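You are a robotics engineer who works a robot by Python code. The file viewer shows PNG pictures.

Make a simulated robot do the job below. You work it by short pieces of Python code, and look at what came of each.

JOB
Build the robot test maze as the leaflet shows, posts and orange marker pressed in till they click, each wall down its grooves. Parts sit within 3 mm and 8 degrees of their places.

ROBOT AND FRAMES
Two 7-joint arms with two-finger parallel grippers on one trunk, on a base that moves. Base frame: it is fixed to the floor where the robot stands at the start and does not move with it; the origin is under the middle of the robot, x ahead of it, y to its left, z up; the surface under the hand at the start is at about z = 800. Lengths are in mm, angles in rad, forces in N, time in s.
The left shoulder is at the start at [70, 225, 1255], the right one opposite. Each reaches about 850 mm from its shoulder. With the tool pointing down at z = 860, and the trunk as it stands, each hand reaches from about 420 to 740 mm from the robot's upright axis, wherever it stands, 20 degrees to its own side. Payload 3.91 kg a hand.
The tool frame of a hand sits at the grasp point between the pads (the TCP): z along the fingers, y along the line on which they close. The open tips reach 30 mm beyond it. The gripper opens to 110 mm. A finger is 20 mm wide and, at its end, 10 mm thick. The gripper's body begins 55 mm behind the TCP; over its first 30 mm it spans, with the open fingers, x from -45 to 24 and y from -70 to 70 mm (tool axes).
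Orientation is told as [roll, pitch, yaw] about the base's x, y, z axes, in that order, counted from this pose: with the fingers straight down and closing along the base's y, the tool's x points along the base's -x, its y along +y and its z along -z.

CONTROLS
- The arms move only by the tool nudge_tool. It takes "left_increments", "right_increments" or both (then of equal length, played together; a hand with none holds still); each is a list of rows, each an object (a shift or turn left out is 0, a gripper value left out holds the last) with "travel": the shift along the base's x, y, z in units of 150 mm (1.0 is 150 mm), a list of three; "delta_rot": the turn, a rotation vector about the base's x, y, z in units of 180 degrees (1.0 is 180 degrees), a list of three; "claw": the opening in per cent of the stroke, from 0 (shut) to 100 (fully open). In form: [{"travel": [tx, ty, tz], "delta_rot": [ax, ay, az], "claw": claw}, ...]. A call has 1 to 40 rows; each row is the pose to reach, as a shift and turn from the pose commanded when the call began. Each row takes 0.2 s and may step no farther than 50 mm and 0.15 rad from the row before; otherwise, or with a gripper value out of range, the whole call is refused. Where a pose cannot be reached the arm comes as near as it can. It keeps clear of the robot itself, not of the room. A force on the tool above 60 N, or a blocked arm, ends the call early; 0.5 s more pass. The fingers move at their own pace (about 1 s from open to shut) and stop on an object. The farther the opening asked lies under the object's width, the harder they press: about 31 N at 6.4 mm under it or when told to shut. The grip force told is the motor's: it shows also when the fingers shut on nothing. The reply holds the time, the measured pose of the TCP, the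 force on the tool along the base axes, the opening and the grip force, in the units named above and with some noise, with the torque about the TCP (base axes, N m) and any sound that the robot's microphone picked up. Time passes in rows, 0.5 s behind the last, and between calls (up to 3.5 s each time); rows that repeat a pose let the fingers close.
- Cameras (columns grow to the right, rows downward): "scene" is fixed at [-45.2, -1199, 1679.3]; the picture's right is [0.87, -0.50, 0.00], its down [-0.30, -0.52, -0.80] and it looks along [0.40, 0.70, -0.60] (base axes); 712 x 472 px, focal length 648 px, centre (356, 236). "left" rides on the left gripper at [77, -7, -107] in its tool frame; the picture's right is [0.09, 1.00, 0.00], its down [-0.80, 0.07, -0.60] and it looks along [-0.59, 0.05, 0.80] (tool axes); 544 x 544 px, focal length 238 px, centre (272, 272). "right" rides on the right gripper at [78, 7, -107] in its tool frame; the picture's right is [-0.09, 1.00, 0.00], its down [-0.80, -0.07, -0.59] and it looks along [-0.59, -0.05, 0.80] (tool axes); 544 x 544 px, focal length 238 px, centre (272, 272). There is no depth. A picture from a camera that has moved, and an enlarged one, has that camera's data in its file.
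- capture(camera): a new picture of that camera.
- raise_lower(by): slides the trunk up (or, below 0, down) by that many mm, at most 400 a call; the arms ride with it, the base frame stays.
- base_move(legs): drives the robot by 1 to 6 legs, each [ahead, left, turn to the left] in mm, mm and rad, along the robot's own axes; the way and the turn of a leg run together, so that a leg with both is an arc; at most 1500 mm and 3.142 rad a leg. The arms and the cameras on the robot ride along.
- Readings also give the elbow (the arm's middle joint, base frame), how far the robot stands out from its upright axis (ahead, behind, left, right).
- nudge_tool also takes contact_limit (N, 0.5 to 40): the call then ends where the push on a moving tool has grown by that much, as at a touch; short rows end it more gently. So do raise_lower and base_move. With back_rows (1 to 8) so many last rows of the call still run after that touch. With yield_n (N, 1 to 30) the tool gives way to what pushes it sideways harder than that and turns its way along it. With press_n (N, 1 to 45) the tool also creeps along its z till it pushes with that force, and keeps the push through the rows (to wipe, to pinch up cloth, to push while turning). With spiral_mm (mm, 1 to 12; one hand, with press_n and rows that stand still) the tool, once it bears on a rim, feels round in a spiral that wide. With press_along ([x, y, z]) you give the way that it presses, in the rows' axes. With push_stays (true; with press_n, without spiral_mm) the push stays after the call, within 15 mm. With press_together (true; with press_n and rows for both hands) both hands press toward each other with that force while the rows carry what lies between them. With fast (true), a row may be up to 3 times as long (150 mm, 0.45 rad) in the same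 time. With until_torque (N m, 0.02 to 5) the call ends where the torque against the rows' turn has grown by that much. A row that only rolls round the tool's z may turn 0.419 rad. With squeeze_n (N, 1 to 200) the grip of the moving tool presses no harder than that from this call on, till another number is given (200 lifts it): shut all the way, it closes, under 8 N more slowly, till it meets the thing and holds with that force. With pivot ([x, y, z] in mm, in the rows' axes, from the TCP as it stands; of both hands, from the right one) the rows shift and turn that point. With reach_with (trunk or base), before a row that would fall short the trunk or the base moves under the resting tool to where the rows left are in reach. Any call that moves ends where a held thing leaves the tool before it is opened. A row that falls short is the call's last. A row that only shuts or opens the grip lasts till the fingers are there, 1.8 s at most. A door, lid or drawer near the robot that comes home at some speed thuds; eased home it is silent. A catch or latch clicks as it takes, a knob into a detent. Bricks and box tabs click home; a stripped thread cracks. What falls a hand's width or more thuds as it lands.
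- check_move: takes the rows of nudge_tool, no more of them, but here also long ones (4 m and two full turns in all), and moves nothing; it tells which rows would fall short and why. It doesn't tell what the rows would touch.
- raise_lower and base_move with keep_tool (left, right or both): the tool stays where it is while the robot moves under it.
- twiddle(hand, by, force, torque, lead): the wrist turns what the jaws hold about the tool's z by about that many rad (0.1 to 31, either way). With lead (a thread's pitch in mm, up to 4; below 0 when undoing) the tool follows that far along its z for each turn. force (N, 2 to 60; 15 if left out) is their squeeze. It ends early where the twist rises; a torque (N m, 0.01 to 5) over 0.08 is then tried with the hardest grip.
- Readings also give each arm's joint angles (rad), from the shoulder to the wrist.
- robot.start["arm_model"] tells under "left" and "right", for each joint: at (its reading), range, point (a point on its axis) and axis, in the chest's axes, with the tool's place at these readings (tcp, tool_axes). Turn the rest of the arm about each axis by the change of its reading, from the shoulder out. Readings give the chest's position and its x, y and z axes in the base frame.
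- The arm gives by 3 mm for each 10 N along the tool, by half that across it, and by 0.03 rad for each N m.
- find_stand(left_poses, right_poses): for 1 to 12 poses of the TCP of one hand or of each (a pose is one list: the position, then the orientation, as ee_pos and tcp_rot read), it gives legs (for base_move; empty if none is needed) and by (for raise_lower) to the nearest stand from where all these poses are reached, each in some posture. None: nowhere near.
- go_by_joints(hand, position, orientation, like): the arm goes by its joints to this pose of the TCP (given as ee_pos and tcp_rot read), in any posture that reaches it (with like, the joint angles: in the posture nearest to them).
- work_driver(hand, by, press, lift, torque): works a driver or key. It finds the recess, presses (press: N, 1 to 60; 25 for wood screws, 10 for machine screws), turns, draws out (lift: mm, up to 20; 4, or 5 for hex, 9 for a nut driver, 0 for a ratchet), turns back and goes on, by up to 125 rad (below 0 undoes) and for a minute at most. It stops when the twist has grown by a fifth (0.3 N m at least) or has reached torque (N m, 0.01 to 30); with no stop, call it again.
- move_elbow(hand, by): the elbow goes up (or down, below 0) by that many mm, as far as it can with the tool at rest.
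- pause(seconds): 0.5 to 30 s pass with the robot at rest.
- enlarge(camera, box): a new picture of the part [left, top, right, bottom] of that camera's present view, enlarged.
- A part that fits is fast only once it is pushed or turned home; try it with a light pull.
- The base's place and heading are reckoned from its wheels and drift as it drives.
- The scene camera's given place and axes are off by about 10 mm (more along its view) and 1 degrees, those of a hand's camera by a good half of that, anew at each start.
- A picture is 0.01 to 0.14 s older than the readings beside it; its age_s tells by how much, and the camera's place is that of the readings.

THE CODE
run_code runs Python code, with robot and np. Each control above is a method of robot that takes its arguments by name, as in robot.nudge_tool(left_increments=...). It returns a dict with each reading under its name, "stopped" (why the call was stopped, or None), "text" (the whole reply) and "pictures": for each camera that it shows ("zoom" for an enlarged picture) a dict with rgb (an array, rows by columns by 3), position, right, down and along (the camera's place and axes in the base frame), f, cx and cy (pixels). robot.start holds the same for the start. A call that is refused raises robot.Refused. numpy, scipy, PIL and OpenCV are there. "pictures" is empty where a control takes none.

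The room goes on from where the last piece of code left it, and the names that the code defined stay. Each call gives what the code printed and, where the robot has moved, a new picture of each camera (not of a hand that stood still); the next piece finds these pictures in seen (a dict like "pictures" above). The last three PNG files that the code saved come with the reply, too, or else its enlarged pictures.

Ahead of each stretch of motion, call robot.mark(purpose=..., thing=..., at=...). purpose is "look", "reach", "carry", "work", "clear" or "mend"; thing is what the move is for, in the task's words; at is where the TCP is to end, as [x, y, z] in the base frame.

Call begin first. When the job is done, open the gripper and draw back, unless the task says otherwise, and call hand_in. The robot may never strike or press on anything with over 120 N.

Request:
begin()

```text
The code runs in /workdir/runs/start0.
time_s: 0.0
left_ee_pos: [371.5, -51.4, 1120.6]
left_tcp_rot: [0.003, 0.002, 0.0]
left_wrist_force: [-0.4, 0.3, -0.8]
left_wrist_torque: [0.01, -0.01, 0.0]
left_opening: 110.1
left_gripper_force: 0.1
left_joint angles: [2.135, 0.115, -1.691, 1.808, -1.379, 0.529, -3.002]
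left_elbow: [327.0, 241.1, 1413.9]
right_ee_pos: [389.7, -477.9, 1160.8]
right_tcp_rot: [0.002, 0.001, 0.0]
right_wrist_force: [0.0, -0.6, -0.6]
right_wrist_torque: [0.0, 0.01, 0.01]
right_opening: 109.9
right_gripper_force: 0.1
right_joint angles: [-0.005, 2.18, 0.042, 1.768, -1.466, 0.6, 1.817]
right_elbow: [91.1, -469.8, 1428.6]
trunk travel left (down, up): [-750.0, 190.0]
robot x, y, heading: [-2.8, 0.4, -0.004]
stands out: [434.0, 265.0, 295.0, 548.0]
chest position: [3.5, -2.3, 1254.9]
chest axes: [[1.0, 0.0, -0.0033], [0.0, 1.0, 0.0022], [0.0033, -0.0022, 1.0]]
at 0 s; pictures: scene, right, left
```

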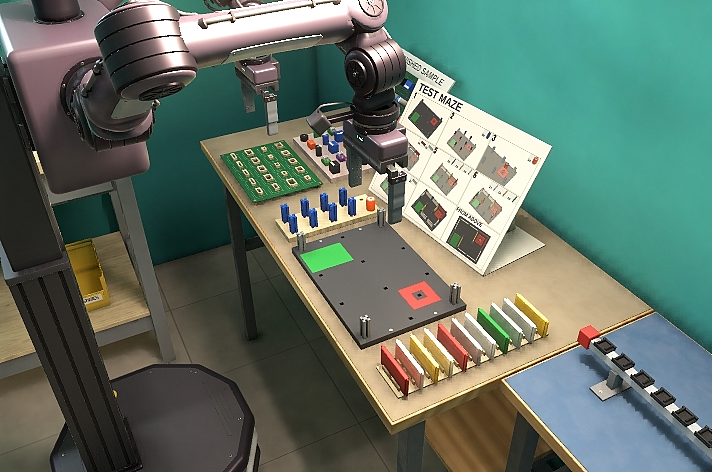

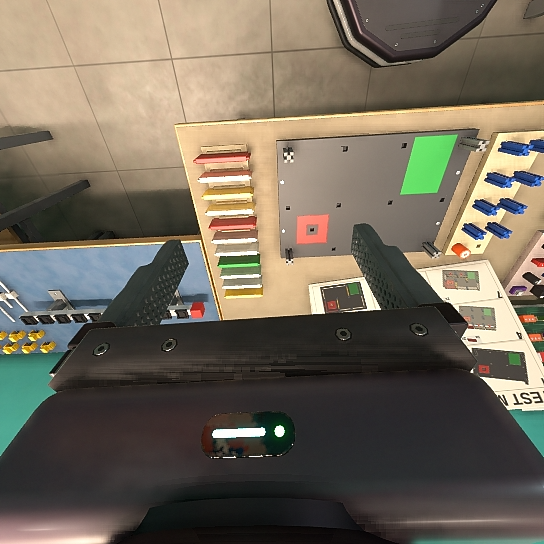

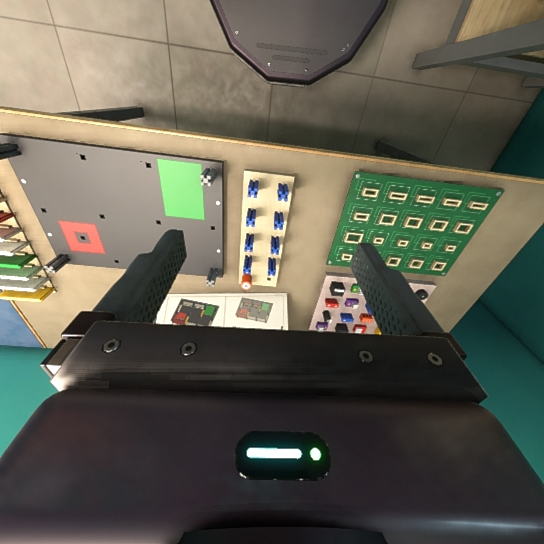

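```python
from PIL import Image
import numpy as np, os
print(robot.start.keys())
for c in robot.start['pictures']:
    p=robot.start['pictures'][c]
    print(c,{k:v for k,v in p.items() if k!='rgb'})
print(robot.start['arm_model'])
r=robot.enlarge(camera='scene',box=[365,75,565,285])
print(r['text'])
print({k:v for k,v in r['pictures']['zoom'].items() if k!='rgb'}, r['pictures']['zoom']['rgb'].shape)
r=robot.enlarge(camera='scene',box=[270,180,480,355])
r=robot.enlarge(camera='scene',box=[370,280,560,410])
```

```text
dict_keys(['stopped', 'text', 'time_s', 'left_ee_pos', 'left_tcp_rot', 'left_wrist_force', 'left_wrist_torque', 'left_opening', 'left_gripper_force', 'left_joint angles', 'left_elbow', 'right_ee_pos', 'right_tcp_rot', 'right_wrist_force', 'right_wrist_torque', 'right_opening', 'right_gripper_force', 'right_joint angles', 'right_elbow', 'trunk travel left (down, up)', 'robot x, y, heading', 'stands out', 'chest position', 'chest axes', 'pictures', 'arm_model'])
scene {'position': array([  -45.2, -1199. ,  1679.3]), 'right': array([ 0.8682, -0.4963,  0.    ]), 'down': array([-0.297 , -0.5196, -0.8011]), 'along': array([ 0.3976,  0.6955, -0.5985]), 'f': 648.4, 'cx': 356.0, 'cy': 236.0, 'age_s': 0.078}
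right {'position': array([ 311. , -471.9, 1266.8]), 'right': array([8.740e-02, 9.962e-01, 6.000e-04]), 'down': array([ 0.8024, -0.0708,  0.5927]), 'along': array([ 0.5904, -0.0513, -0.8054]), 'f': 238.0, 'cx': 272.0, 'cy': 272.0, 'age_s': 0.102}
left {'position': array([ 295.3,  -58.9, 1228.3]), 'right': array([-0.0886,  0.996 ,  0.0011]), 'down': array([0.8016, 0.0707, 0.5937]), 'along': array([ 0.5913,  0.0535, -0.8048]), 'f': 238.0, 'cx': 272.0, 'cy': 272.0, 'age_s': 0.106}
{'left': {'at': [2.13419, 0.11467, -1.6914, 1.80746, -1.37829, 0.52814, -3.00144], 'range': [[-1.15192, 2.96706], [-0.40143, 2.56563], [-2.56563, 2.56563], [0.03491, 2.51327], [-1.46608, 1.46608], [-2.00713, 2.00713], [-3.00197, 3.00197]], 'point': [[65.8, 157.7, 0.1], [65.8, 227.7, -0.1], [141.2, 238.1, 47.9], [320.5, 242.6, 159.1], [325.9, -40.7, 123.0], [363.7, -46.2, 58.5], [364.0, -46.4, 3.5]], 'axis': [[0.0, -1.0, 0.0022], [-0.5369, 0.0018, 0.8436], [-0.8381, -0.1156, -0.5331], [0.5214, 0.1176, -0.8452], [-0.8523, 0.1189, -0.5093], [0.1397, 0.9902, -0.0025], [-0.0058, 0.0033, 1.0]], 'slides': [False, False, False, False, False, False, False], 'tcp': [364.8, -46.8, -131.5], 'tool_axes': [[-1.0, 0.0, -0.0058], [0.0, 1.0, -0.0033], [0.0058, -0.0033, -1.0]]}, 'right': {'at': [-0.00593, 2.17957, 0.04154, 1.76819, -1.4659, 0.60039, 1.81619], 'range': [[-1.15192, 2.96706], [-0.40143, 2.56563], [-2.56563, 2.56563], [0.03491, 2.51327], [-1.46608, 1.46608], [-2.00713, 2.00713], [-3.00197, 3.00197]], 'point': [[65.8, -152.3, 0.7], [65.8, -222.3, 0.9], [65.9, -296.0, 52.5], [86.2, -467.5, 173.6], [369.4, -431.1, 161.7], [380.0, -472.4, 100.0], [380.3, -472.6, 45.0]], 'axis': [[0.0, -1.0, 0.0022], [-1.0, 0.0, 0.0026], [0.0015, -0.8191, 0.5737], [-0.0394, 0.5732, 0.8185], [0.1974, -0.7985, 0.5687], [0.97,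 0.2429, 0.0044], [0.0054, -0.0034, -1.0]], 'slides': [False, False, False, False, False, False, False], 'tcp': [381.0, -473.0, -90.0], 'tool_axes': [[-1.0, 0.0001, -0.0054], [0.0001, 1.0, -0.0034], [0.0054, -0.0034, -1.0]]}}
2.25 times; it has an f, cx and cy of its own
{'position': array([  -45.2, -1199. ,  1679.3]), 'right': array([ 0.8682, -0.4963,  0.    ]), 'down': array([-0.297 , -0.5196, -0.8011]), 'along': array([ 0.3976,  0.6955, -0.5985]), 'f': 1457.4, 'cx': 111.0, 'cy': 361.9, 'age_s': 0.078} (472, 712, 3)
at 0 s; pictures: 002_zoom.png, 003_zoom.png, 004_zoom.png
```

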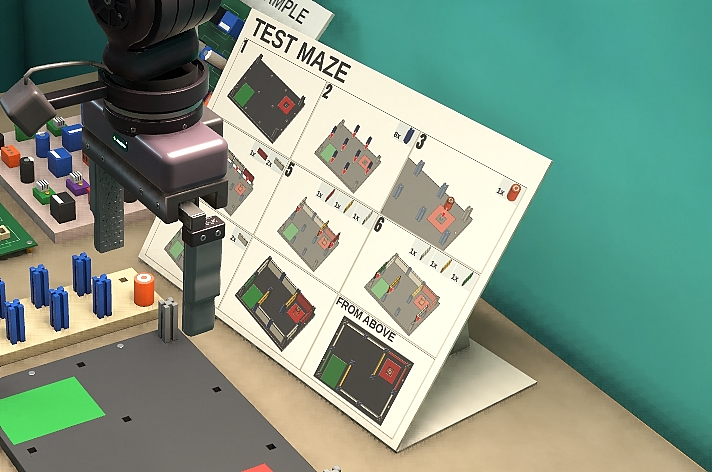

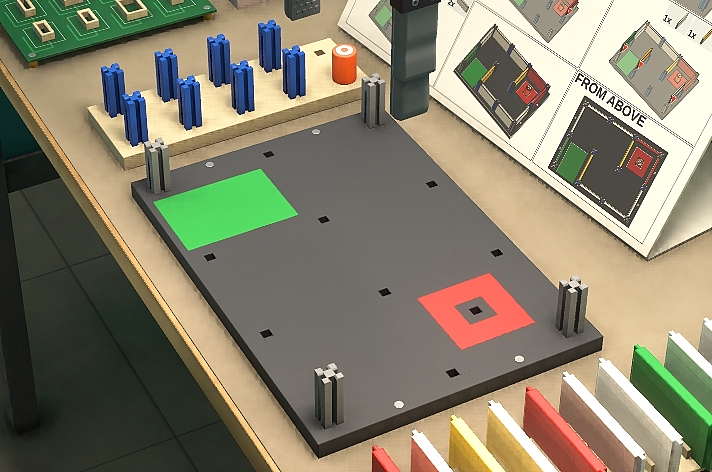

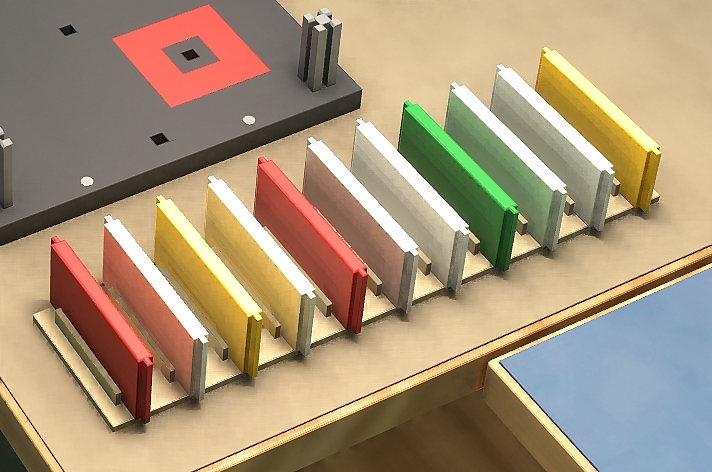

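```python
def zoom(cam,box,name=None,scale=1):
    r=robot.enlarge(camera=cam,box=box)
    p=r['pictures']['zoom']
    if name:
        im=Image.fromarray(p['rgb'])
        if scale!=1: im=im.resize((int(im.width*scale),int(im.height*scale)),Image.LANCZOS)
        im.save(name)
    return p
zoom('scene',[430,200,520,270],'a.png',1.5)
zoom('scene',[425,105,545,185],'b.png',1.5)
zoom('scene',[400,150,520,230],'c.png',1.5)
```

```text
at 0 s; pictures: a.png, b.png, c.png
```

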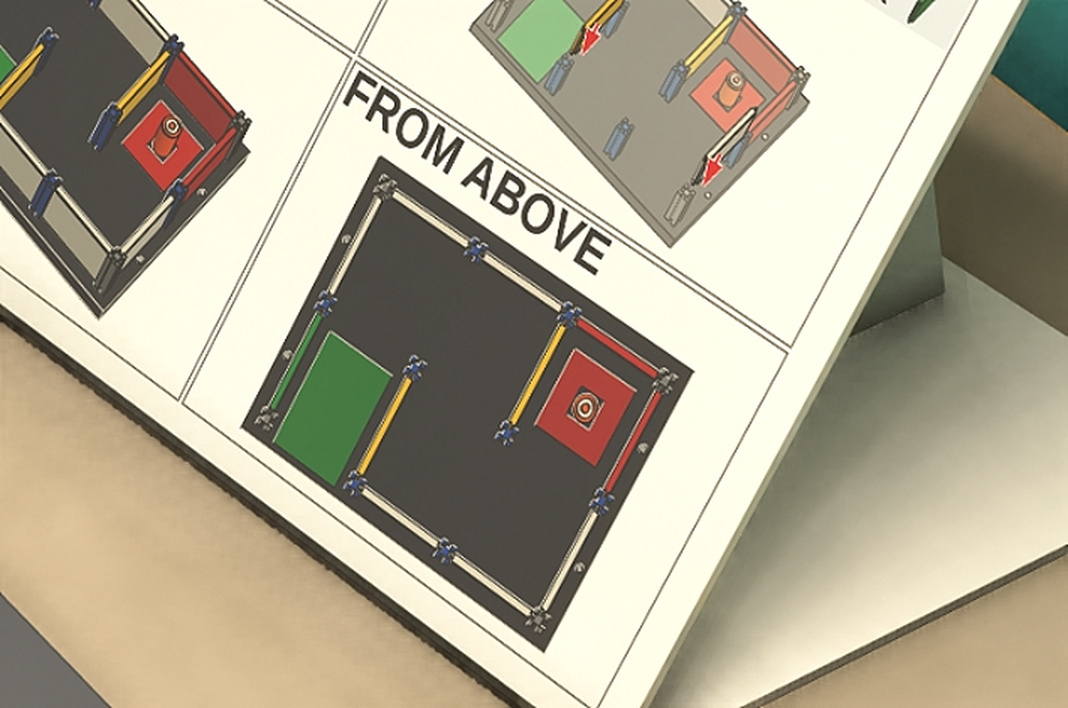

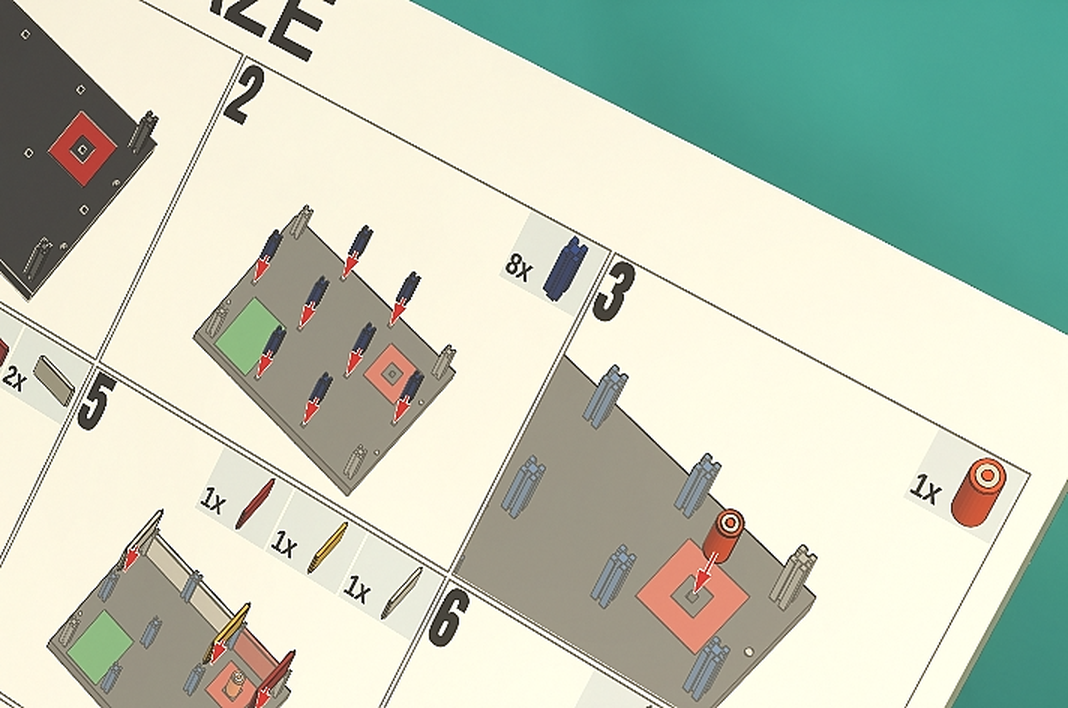

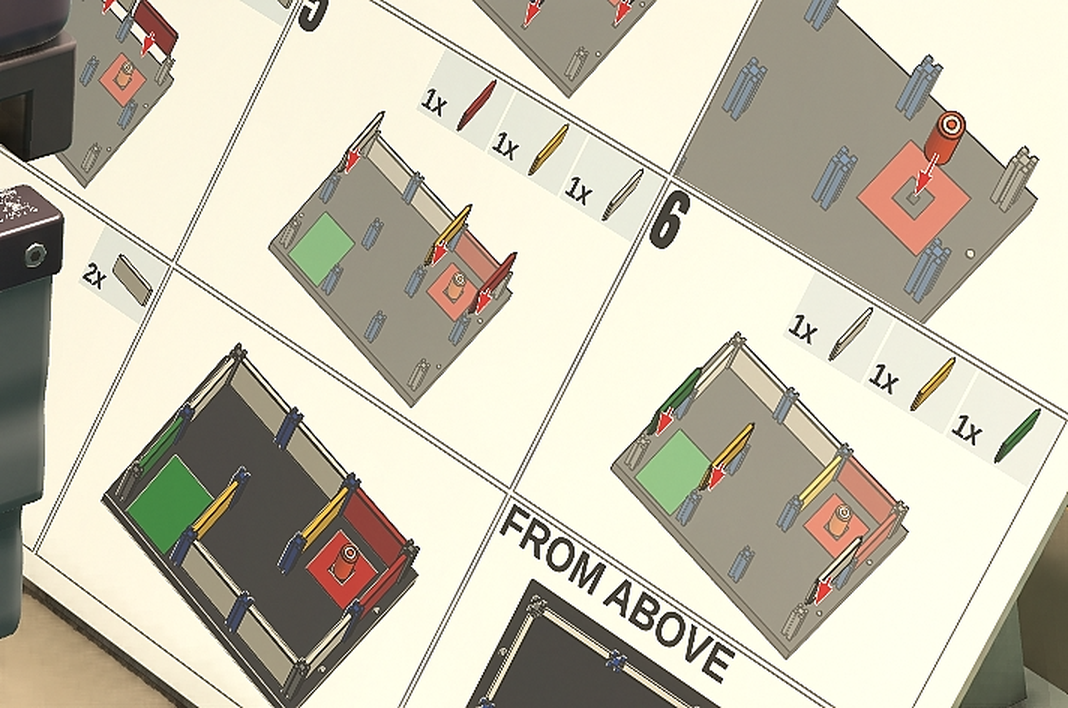

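```python
p=zoom('right',[420,250,544,374]); Image.fromarray(p['rgb']).rotate(180).resize((1000,1000),Image.LANCZOS).save('a.png')
p=zoom('left',[200,160,330,290],'b.png',1.8)
p=zoom('right',[185,120,385,320],'c.png',1.8)
```

```text
at 0 s; pictures: a.png, b.png, c.png
```

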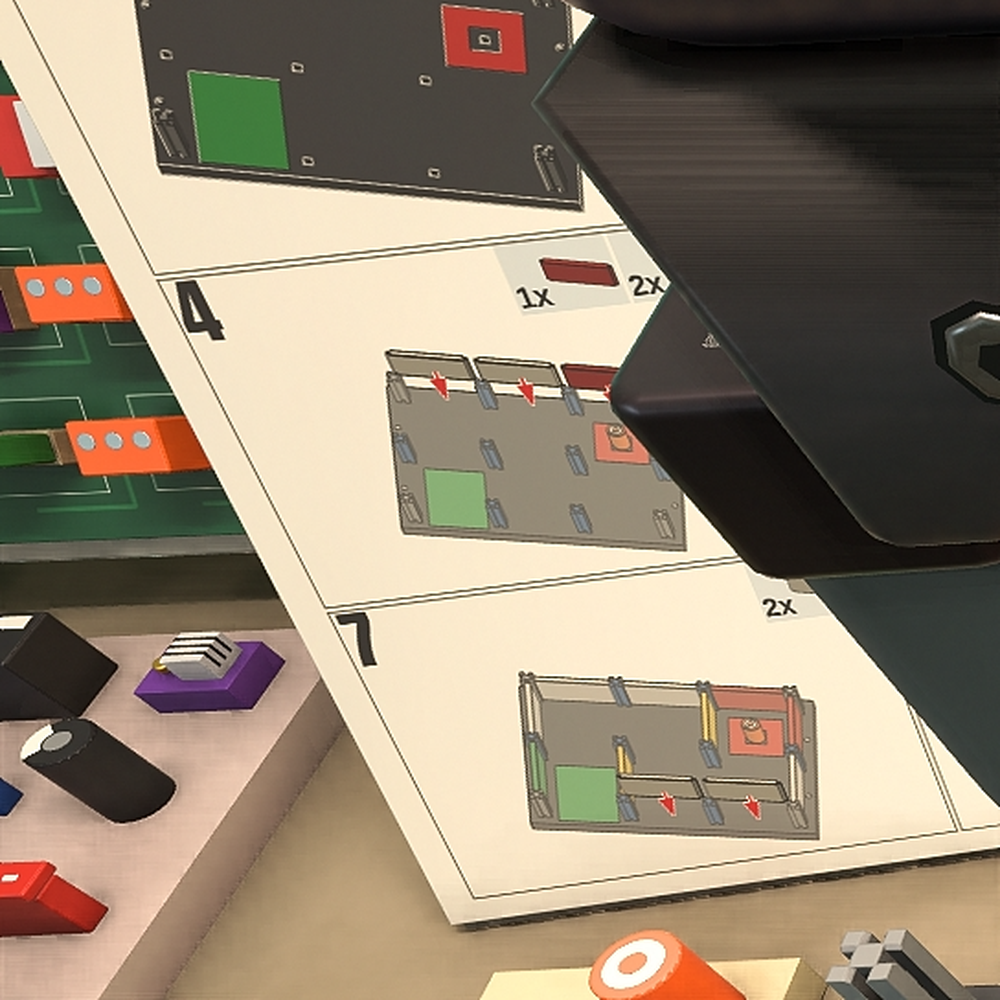

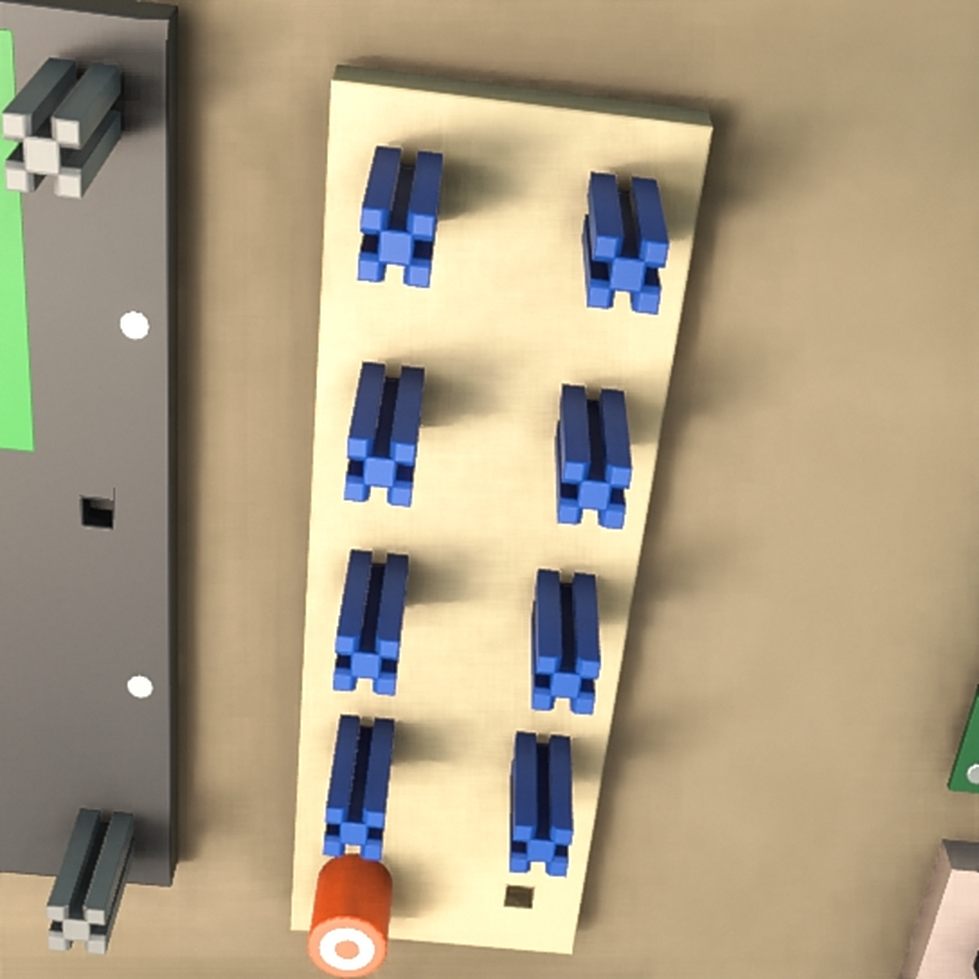

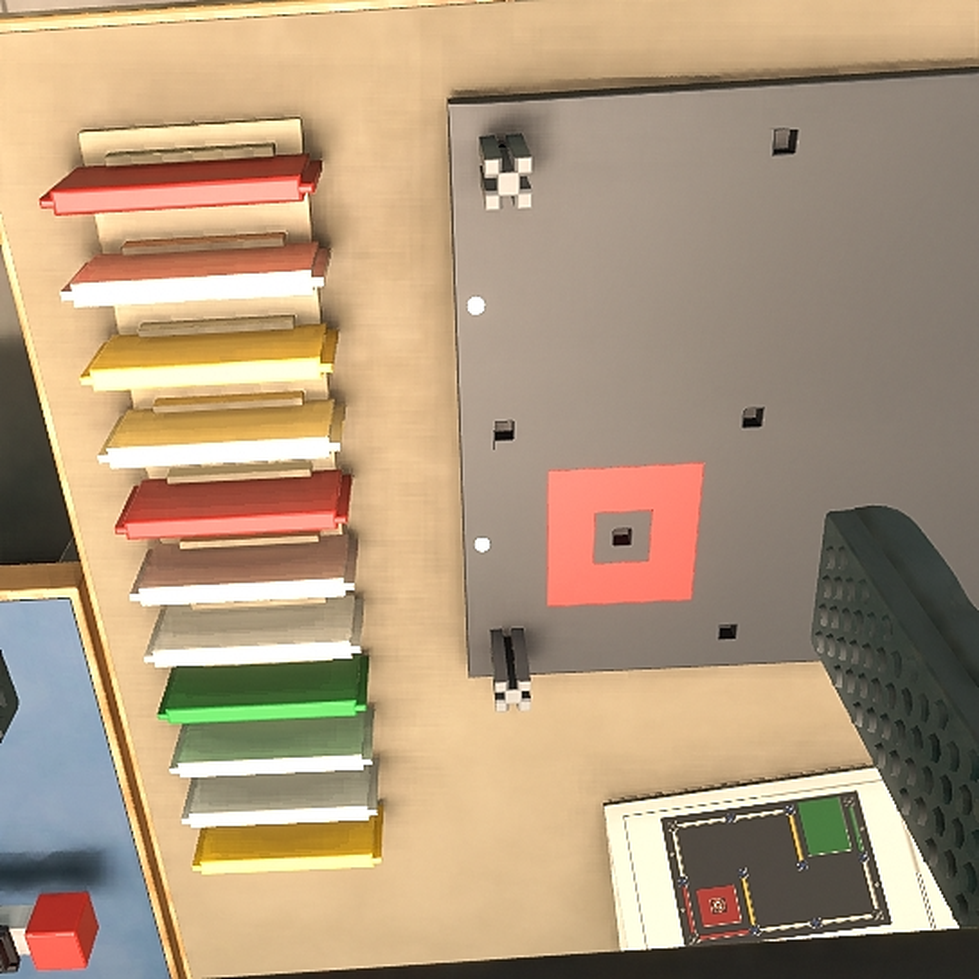

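```python
import time, cv2, pickle
def proj(p,X):
    X=np.asarray(X,float); d=X-p['position']
    z=d@p['along']
    return np.stack([p['cx']+p['f']*(d@p['right'])/z, p['cy']+p['f']*(d@p['down'])/z],-1)
def ray(p,uv):
    uv=np.asarray(uv,float)
    d=p['along']+((uv[...,0:1]-p['cx'])/p['f'])*p['right']+((uv[...,1:2]-p['cy'])/p['f'])*p['down']
    return d/np.linalg.norm(d,axis=-1,keepdims=True)
def onz(p,uv,z):
    d=ray(p,uv); t=(z-p['position'][2])/d[...,2:3]
    return p['position']+t*d
def mosaic(cam,box,k=4):
    # stitched enlargement, k times; returns picture dict
    W,H=(712,472) if cam=='scene' else (544,544)
    f0,cx0,cy0=(648.4,356.,236.) if cam=='scene' else (238.,272.,272.)
    tw,th=W/k,H/k
    l,t,r_,b=box
    ow,oh=int((r_-l)*k),int((b-t)*k)
    out=np.zeros((oh,ow,3),np.uint8)
    F=f0*k; CX=(cx0-l)*k; CY=(cy0-t)*k
    nx=int(np.ceil((r_-l)/(tw-2))); ny=int(np.ceil((b-t)/(th-2)))
    for j in range(ny):
        for i in range(nx):
            x0=min(max(l+i*(tw-2)-1,0),W-tw); y0=min(max(t+j*(th-2)-1,0),H-th)
            p=robot.enlarge(camera=cam,box=[x0,y0,x0+tw,y0+th])['pictures']['zoom']
            s=F/p['f']
            M=np.array([[s,0,CX-s*p['cx']+0.5*s-0.5],[0,s,CY-s*p['cy']+0.5*s-0.5]])
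            w=cv2.warpAffine(p['rgb'],M,(ow,oh),flags=cv2.INTER_CUBIC,borderMode=cv2.BORDER_REPLICATE)
            m=cv2.warpAffine(np.ones(p['rgb'].shape[:2],np.uint8),M,(ow,oh),flags=cv2.INTER_NEAREST)
            out[m>0]=w[m>0]
    q={kk:p[kk] for kk in ('position','right','down','along')}
    q.update(rgb=out,f=F,cx=CX,cy=CY)
    return q
t0=time.time()
S0=mosaic('scene',[260,170,560,410],5)
print(time.time()-t0)
R0=mosaic('right',[180,115,544,310],5)
L0=mosaic('left',[0,125,310,310],5)
print(time.time()-t0)
Image.fromarray(S0['rgb']).save('a.png');Image.fromarray(R0['rgb']).save('b.png');Image.fromarray(L0['rgb']).save('c.png')
print(S0['rgb'].shape,R0['rgb'].shape,L0['rgb'].shape)
```

```text
11.508271932601929
29.32561445236206
(1200, 1500, 3) (975, 1820, 3) (925, 1550, 3)
at 0 s; pictures: a.png, b.png, c.png
```

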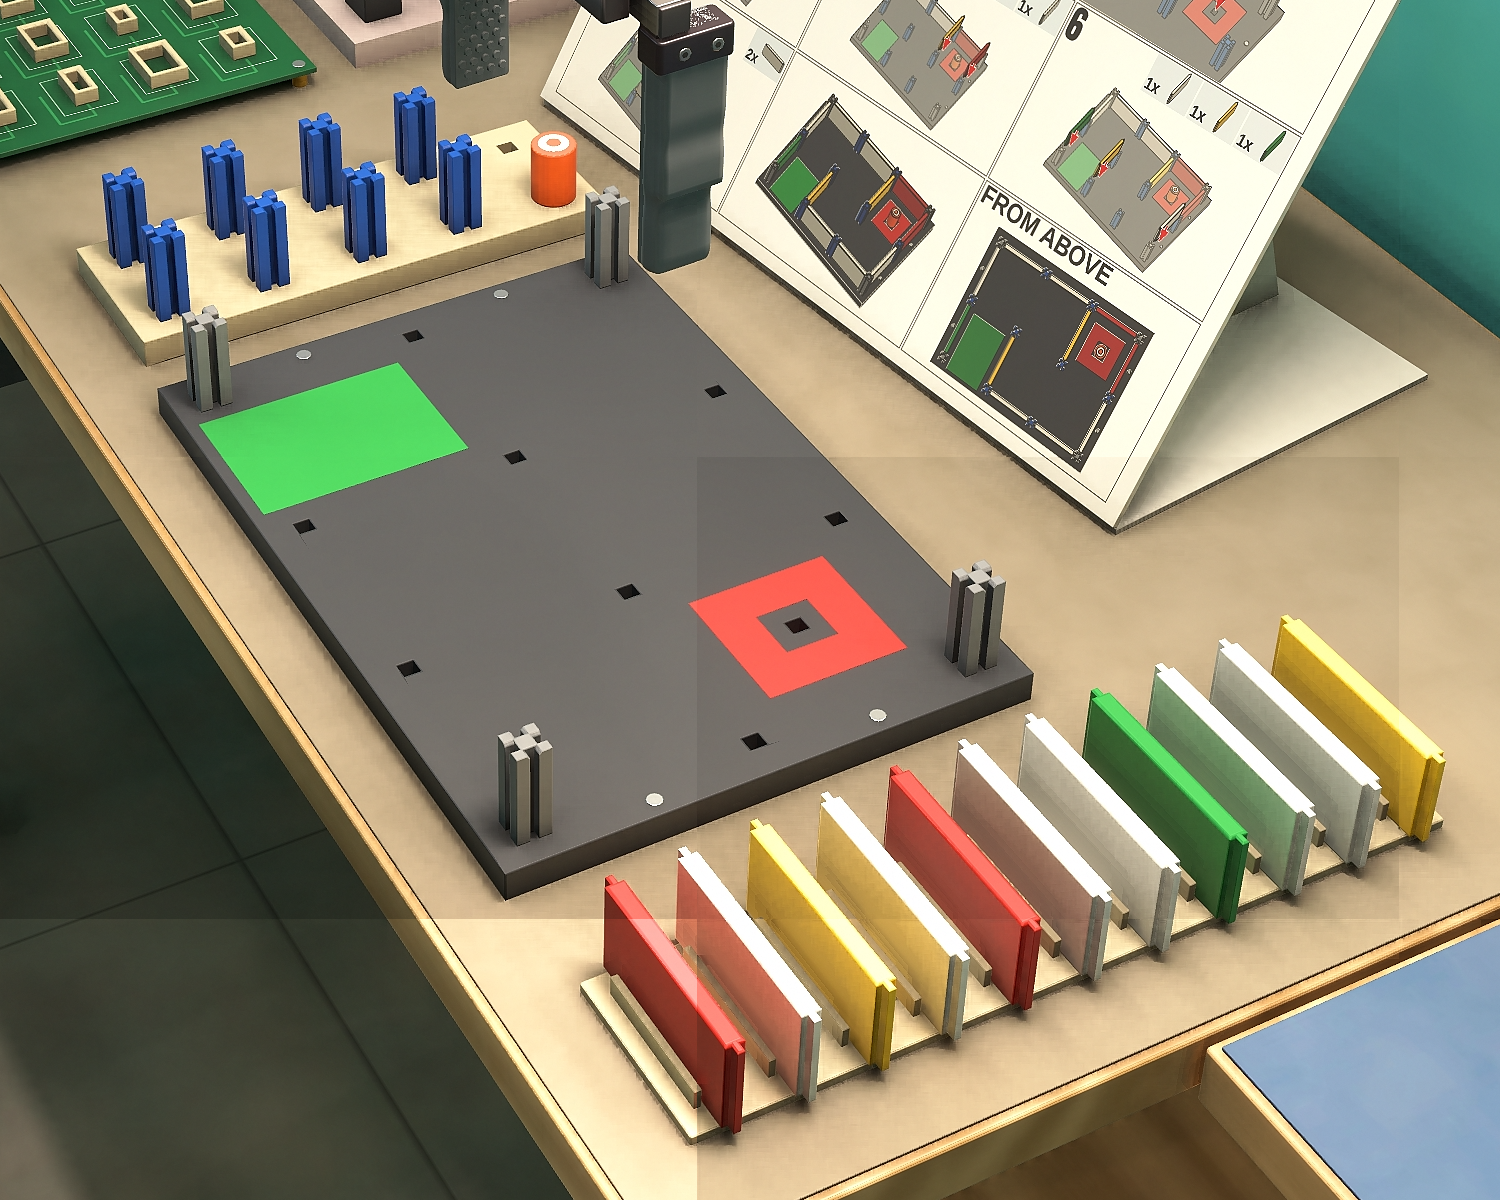

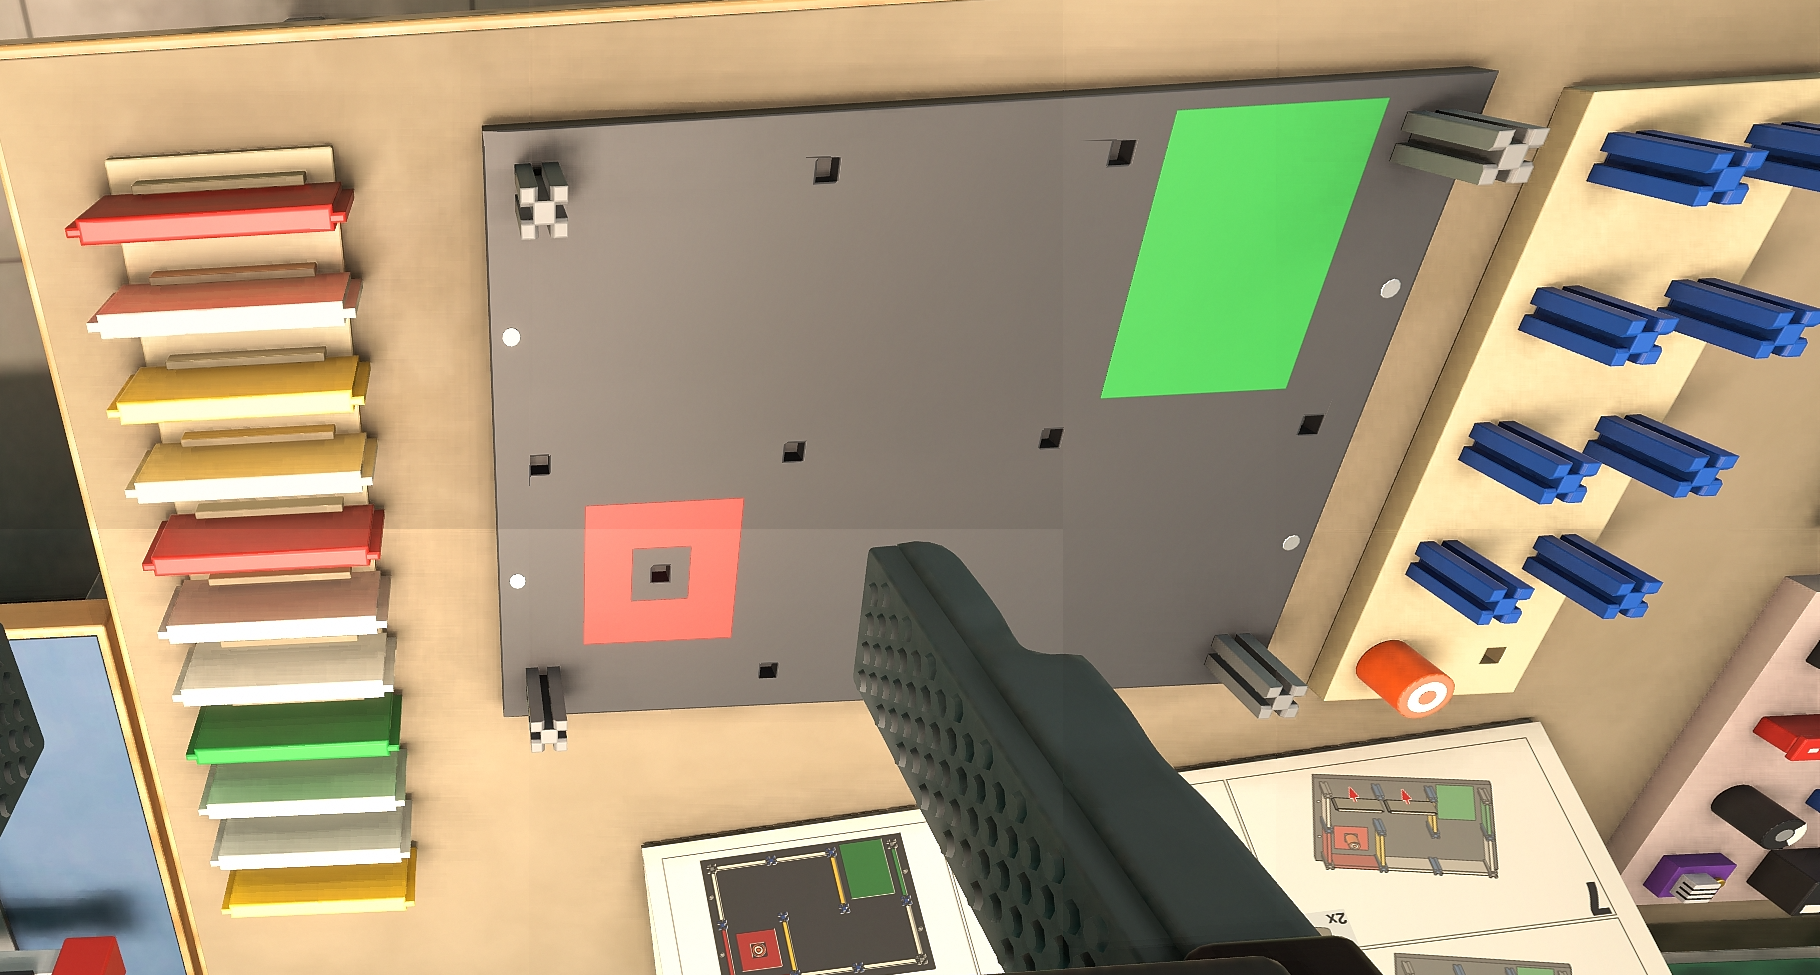

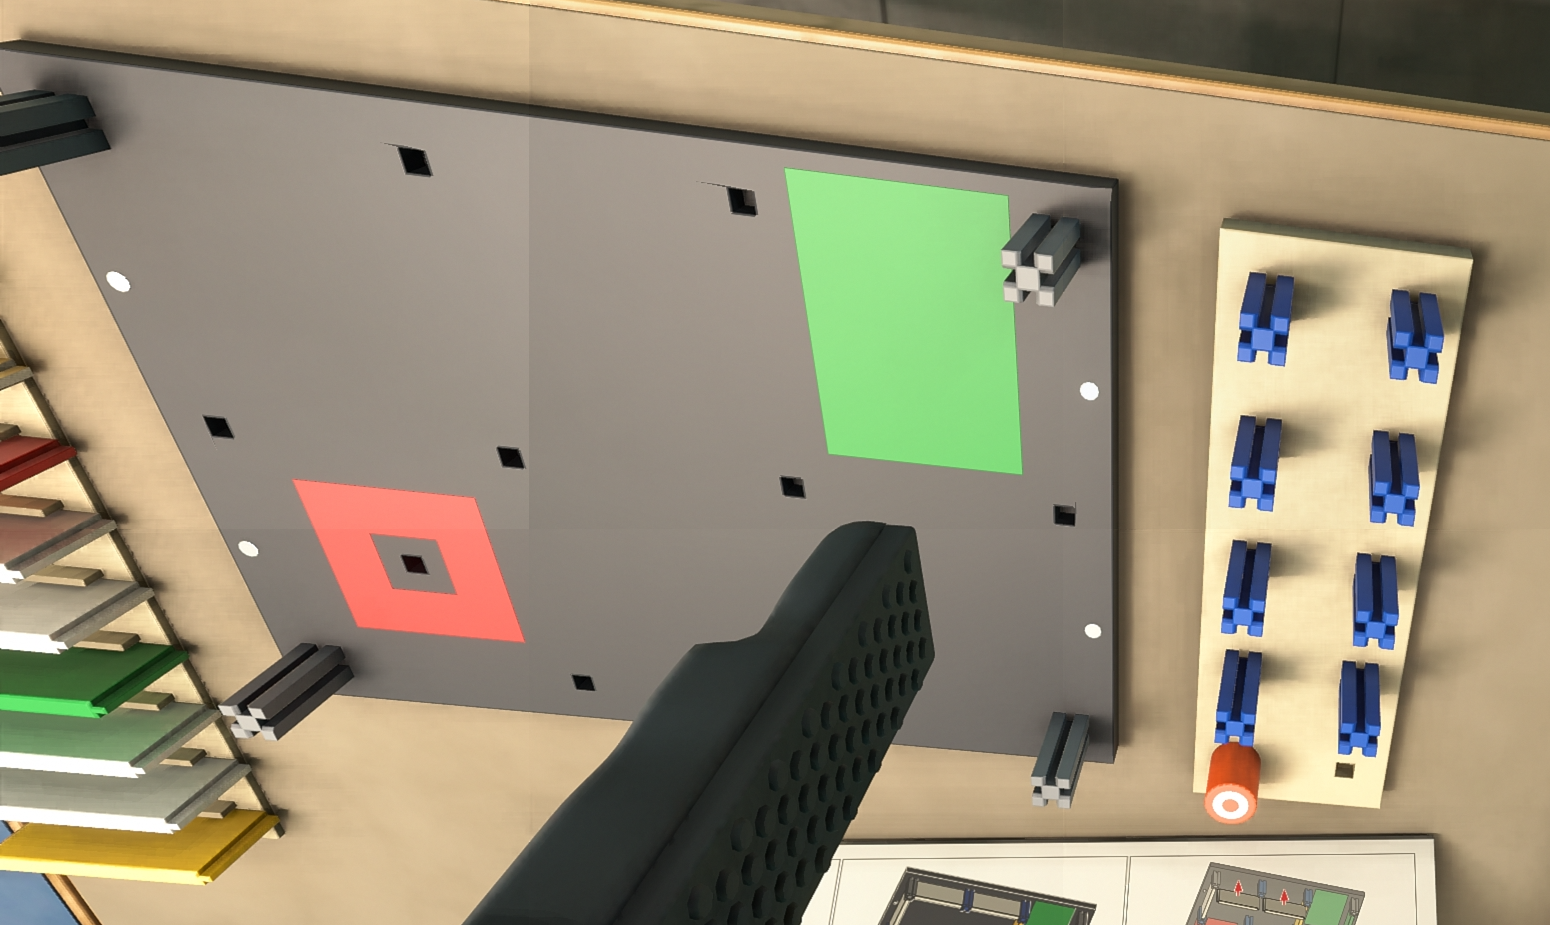

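```python
from scipy.optimize import least_squares
from scipy.spatial.transform import Rotation as Rot
obsS=dict(h10=(304,526),h20=(409,668),h01=(413,336),h11=(515,457),h21=(628,591),h31=(754,741),h12=(715,391),h22=(836,519),hm=(797,625),
 s00=(304,355),s01=(501,294),s30=(654,799),s31=(878,715),gA=(200,425),gB=(264,514),gC=(468,447),gD=(400,363),rA=(689,603),rB=(771,698),rC=(907,647),rD=(823,556),
 p00=(205,315),p30=(526,740),p02=(608,197),p32=(978,576),mk=(554,142),th=(508,147))
obsR=dict(h10=(1121,152),h20=(826,170),h01=(1310,424),h11=(1051,438),h21=(794,451),h31=(540,465),h22=(768,670),hm=(660,573),
 s00=(1391,288),s01=(1291,542),s30=(511,337),s31=(517,581),gA=(1389,98),gB=(1177,111),gC=(1101,398),gD=(1286,388),rA=(743,498),rB=(585,506),rC=(584,644),rD=(731,637),
 p00=(1513,155),p30=(544,212),p02=(1282,702),p32=(549,735),mk=(1429,696),th=(1492,656),
 b00=(1733,176),b01=(1643,338),b02=(1568,478),b03=(1503,600),b11=(1790,331),b12=(1702,471),b13=(1627,593))
obsL=dict(h10=(742,201),h20=(415,161),h01=(1065,515),h11=(793,487),h21=(511,457),h31=(219,427),h22=(583,682),hm=(414,564),
 s00=(1089,391),s01=(1093,631),s30=(118,281),s31=(248,549),gA=(1008,196),gB=(785,168),gC=(829,453),gD=(1022,474),rA=(475,498),rB=(293,479),rC=(357,626),rD=(525,642),
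 p00=(1028,278),p02=(1051,792),p32=(246,720),mk=(1230,804),th=(1344,770),
 b00=(1263,339),b01=(1251,488),b02=(1243,616),b03=(1235,727),b10=(1415,357),b11=(1393,503),b12=(1374,629),b13=(1357,738))
def sheet(P,obs,name,r=30,k=4,cols=9):
    tiles=[]
    im=cv2.copyMakeBorder(P['rgb'],r,r,r,r,cv2.BORDER_CONSTANT)
    for n,(u,v) in obs.items():
        ui,vi=int(round(u)),int(round(v))
        t=im[vi:vi+2*r,ui:ui+2*r]
        if t.shape[:2]!=(2*r,2*r): continue
        t=cv2.resize(t,None,fx=k,fy=k,interpolation=cv2.INTER_CUBIC)
        c=(int((u-ui+r+0.5)*k),int((v-vi+r+0.5)*k))
        cv2.drawMarker(t,c,(255,0,255),cv2.MARKER_CROSS,16,1)
        cv2.putText(t,n,(3,15),cv2.FONT_HERSHEY_SIMPLEX,0.55,(255,255,0),1)
        tiles.append(t)
    while len(tiles)%cols: tiles.append(np.zeros_like(tiles[0]))
    Image.fromarray(np.vstack([np.hstack(tiles[i:i+cols]) for i in range(0,len(tiles),cols)])).save(name)
sheet(S0,obsS,'a.png',r=25,k=3);sheet(R0,obsR,'b.png',r=25,k=3);sheet(L0,obsL,'c.png',r=25,k=3)
def tri(views):
    A=np.zeros((3,3));b=np.zeros(3)
    for p,uv in views:
        d=ray(p,np.array(uv,float)); M=np.eye(3)-np.outer(d,d); A+=M;b+=M@p['position']
    return np.linalg.solve(A,b)
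def corr(p,c):
    # c: 3 shift (camera axes) + 3 rot (camera axes)
    Rc=np.stack([p['right'],p['down'],p['along']],1)
    u,_,vt=np.linalg.svd(Rc);Rc=u@vt
    R2=Rc@Rot.from_rotvec(c[3:6]).as_matrix()
    q=dict(p);q['position']=p['position']+Rc@c[:3];q['right'],q['down'],q['along']=R2.T
    return q
V=[(S0,obsS),(R0,obsR),(L0,obsL)]
names=[n for n in set(obsS)|set(obsR)|set(obsL) if sum(n in o for _,o in V)>=2]; names.sort()
X0=np.array([tri([(p,o[n]) for p,o in V if n in o]) for n in names])
def res(x):
    r=[];X=x[18:].reshape(-1,3)
    for i,(p,o) in enumerate(V):
        q=corr(p,x[6*i:6*i+6])
        for j,n in enumerate(names):
            if n in o: r+=list((proj(q,X[j])-o[n])/0.8)
        r+=list(x[6*i:6*i+3]/(8 if i==0 else 3.5))+list(x[6*i+3:6*i+6]/(0.012 if i==0 else 0.007))
    zs=np.array([X[j,2] for j,n in enumerate(names) if n[0] in 'hgr']); r+=list((zs-zs.mean())/0.2)
    return np.array(r)
s=least_squares(res,np.r_[np.zeros(18),X0.ravel()])
print(s.x[:18].reshape(3,6).round(4), np.sqrt(np.mean(s.fun**2)))
PT=dict(zip(names,s.x[18:].reshape(-1,3)))
for n in names: print(n,PT[n].round(1))
```

```text
[[ 7.4982e+00 -2.7328e+00 -1.2711e+00  9.6000e-03 -1.5900e-02  6.1000e-03]
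 [ 1.9818e+00  3.5993e+00 -1.5240e+00  7.6000e-03  2.7000e-03  7.1000e-03]
 [-8.8100e-01 -5.1933e+00  1.0476e+00 -3.6000e-03 -4.2000e-03  8.6000e-03]] 0.6665769379191249
b00 [413.  -79.  862.2]
b01 [462.5 -81.5 860.9]
b02 [512.2 -83.2 859.7]
b03 [561.7 -85.3 859. ]
b11 [464.1 -34.4 861.8]
b12 [513.8 -36.4 860. ]
b13 [563.2 -38.7 859. ]
gA [ 388.6 -163.6  817.1]
gB [ 386.  -232.8  817.1]
gC [ 481.8 -236.7  817.1]
gD [ 484.6 -167.7  817.1]
h01 [ 499.8 -153.4  817. ]
h10 [ 396.9 -248.5  817.1]
h11 [ 496.1 -252.5  817. ]
h20 [ 393.1 -348.1  817. ]
h21 [ 492.1 -351.9  817. ]
h22 [ 591.1 -356.2  817. ]
h31 [ 488.3 -451.4  817.1]
hm [ 539.8 -403.9  817.1]
mk [611.3 -87.4 847.4]
p00 [ 400.9 -149.   861.3]
p02 [ 599.6 -157.2  860.1]
p30 [ 389.2 -447.8  861.5]
p32 [ 586.6 -455.6  861. ]
rA [ 509.7 -370.8  817.1]
rB [ 507.1 -434.3  817.1]
rC [ 570.1 -436.9  817.2]
rD [ 572.9 -373.3  817.1]
s00 [ 450.7 -141.4  817.8]
s01 [ 549.9 -145.5  817.4]
s30 [ 438.2 -459.5  817.6]
s31 [ 537.5 -463.6  817.6]
th [613.3 -40.4 817.6]
at 0 s; pictures: a.png, b.png, c.png
```

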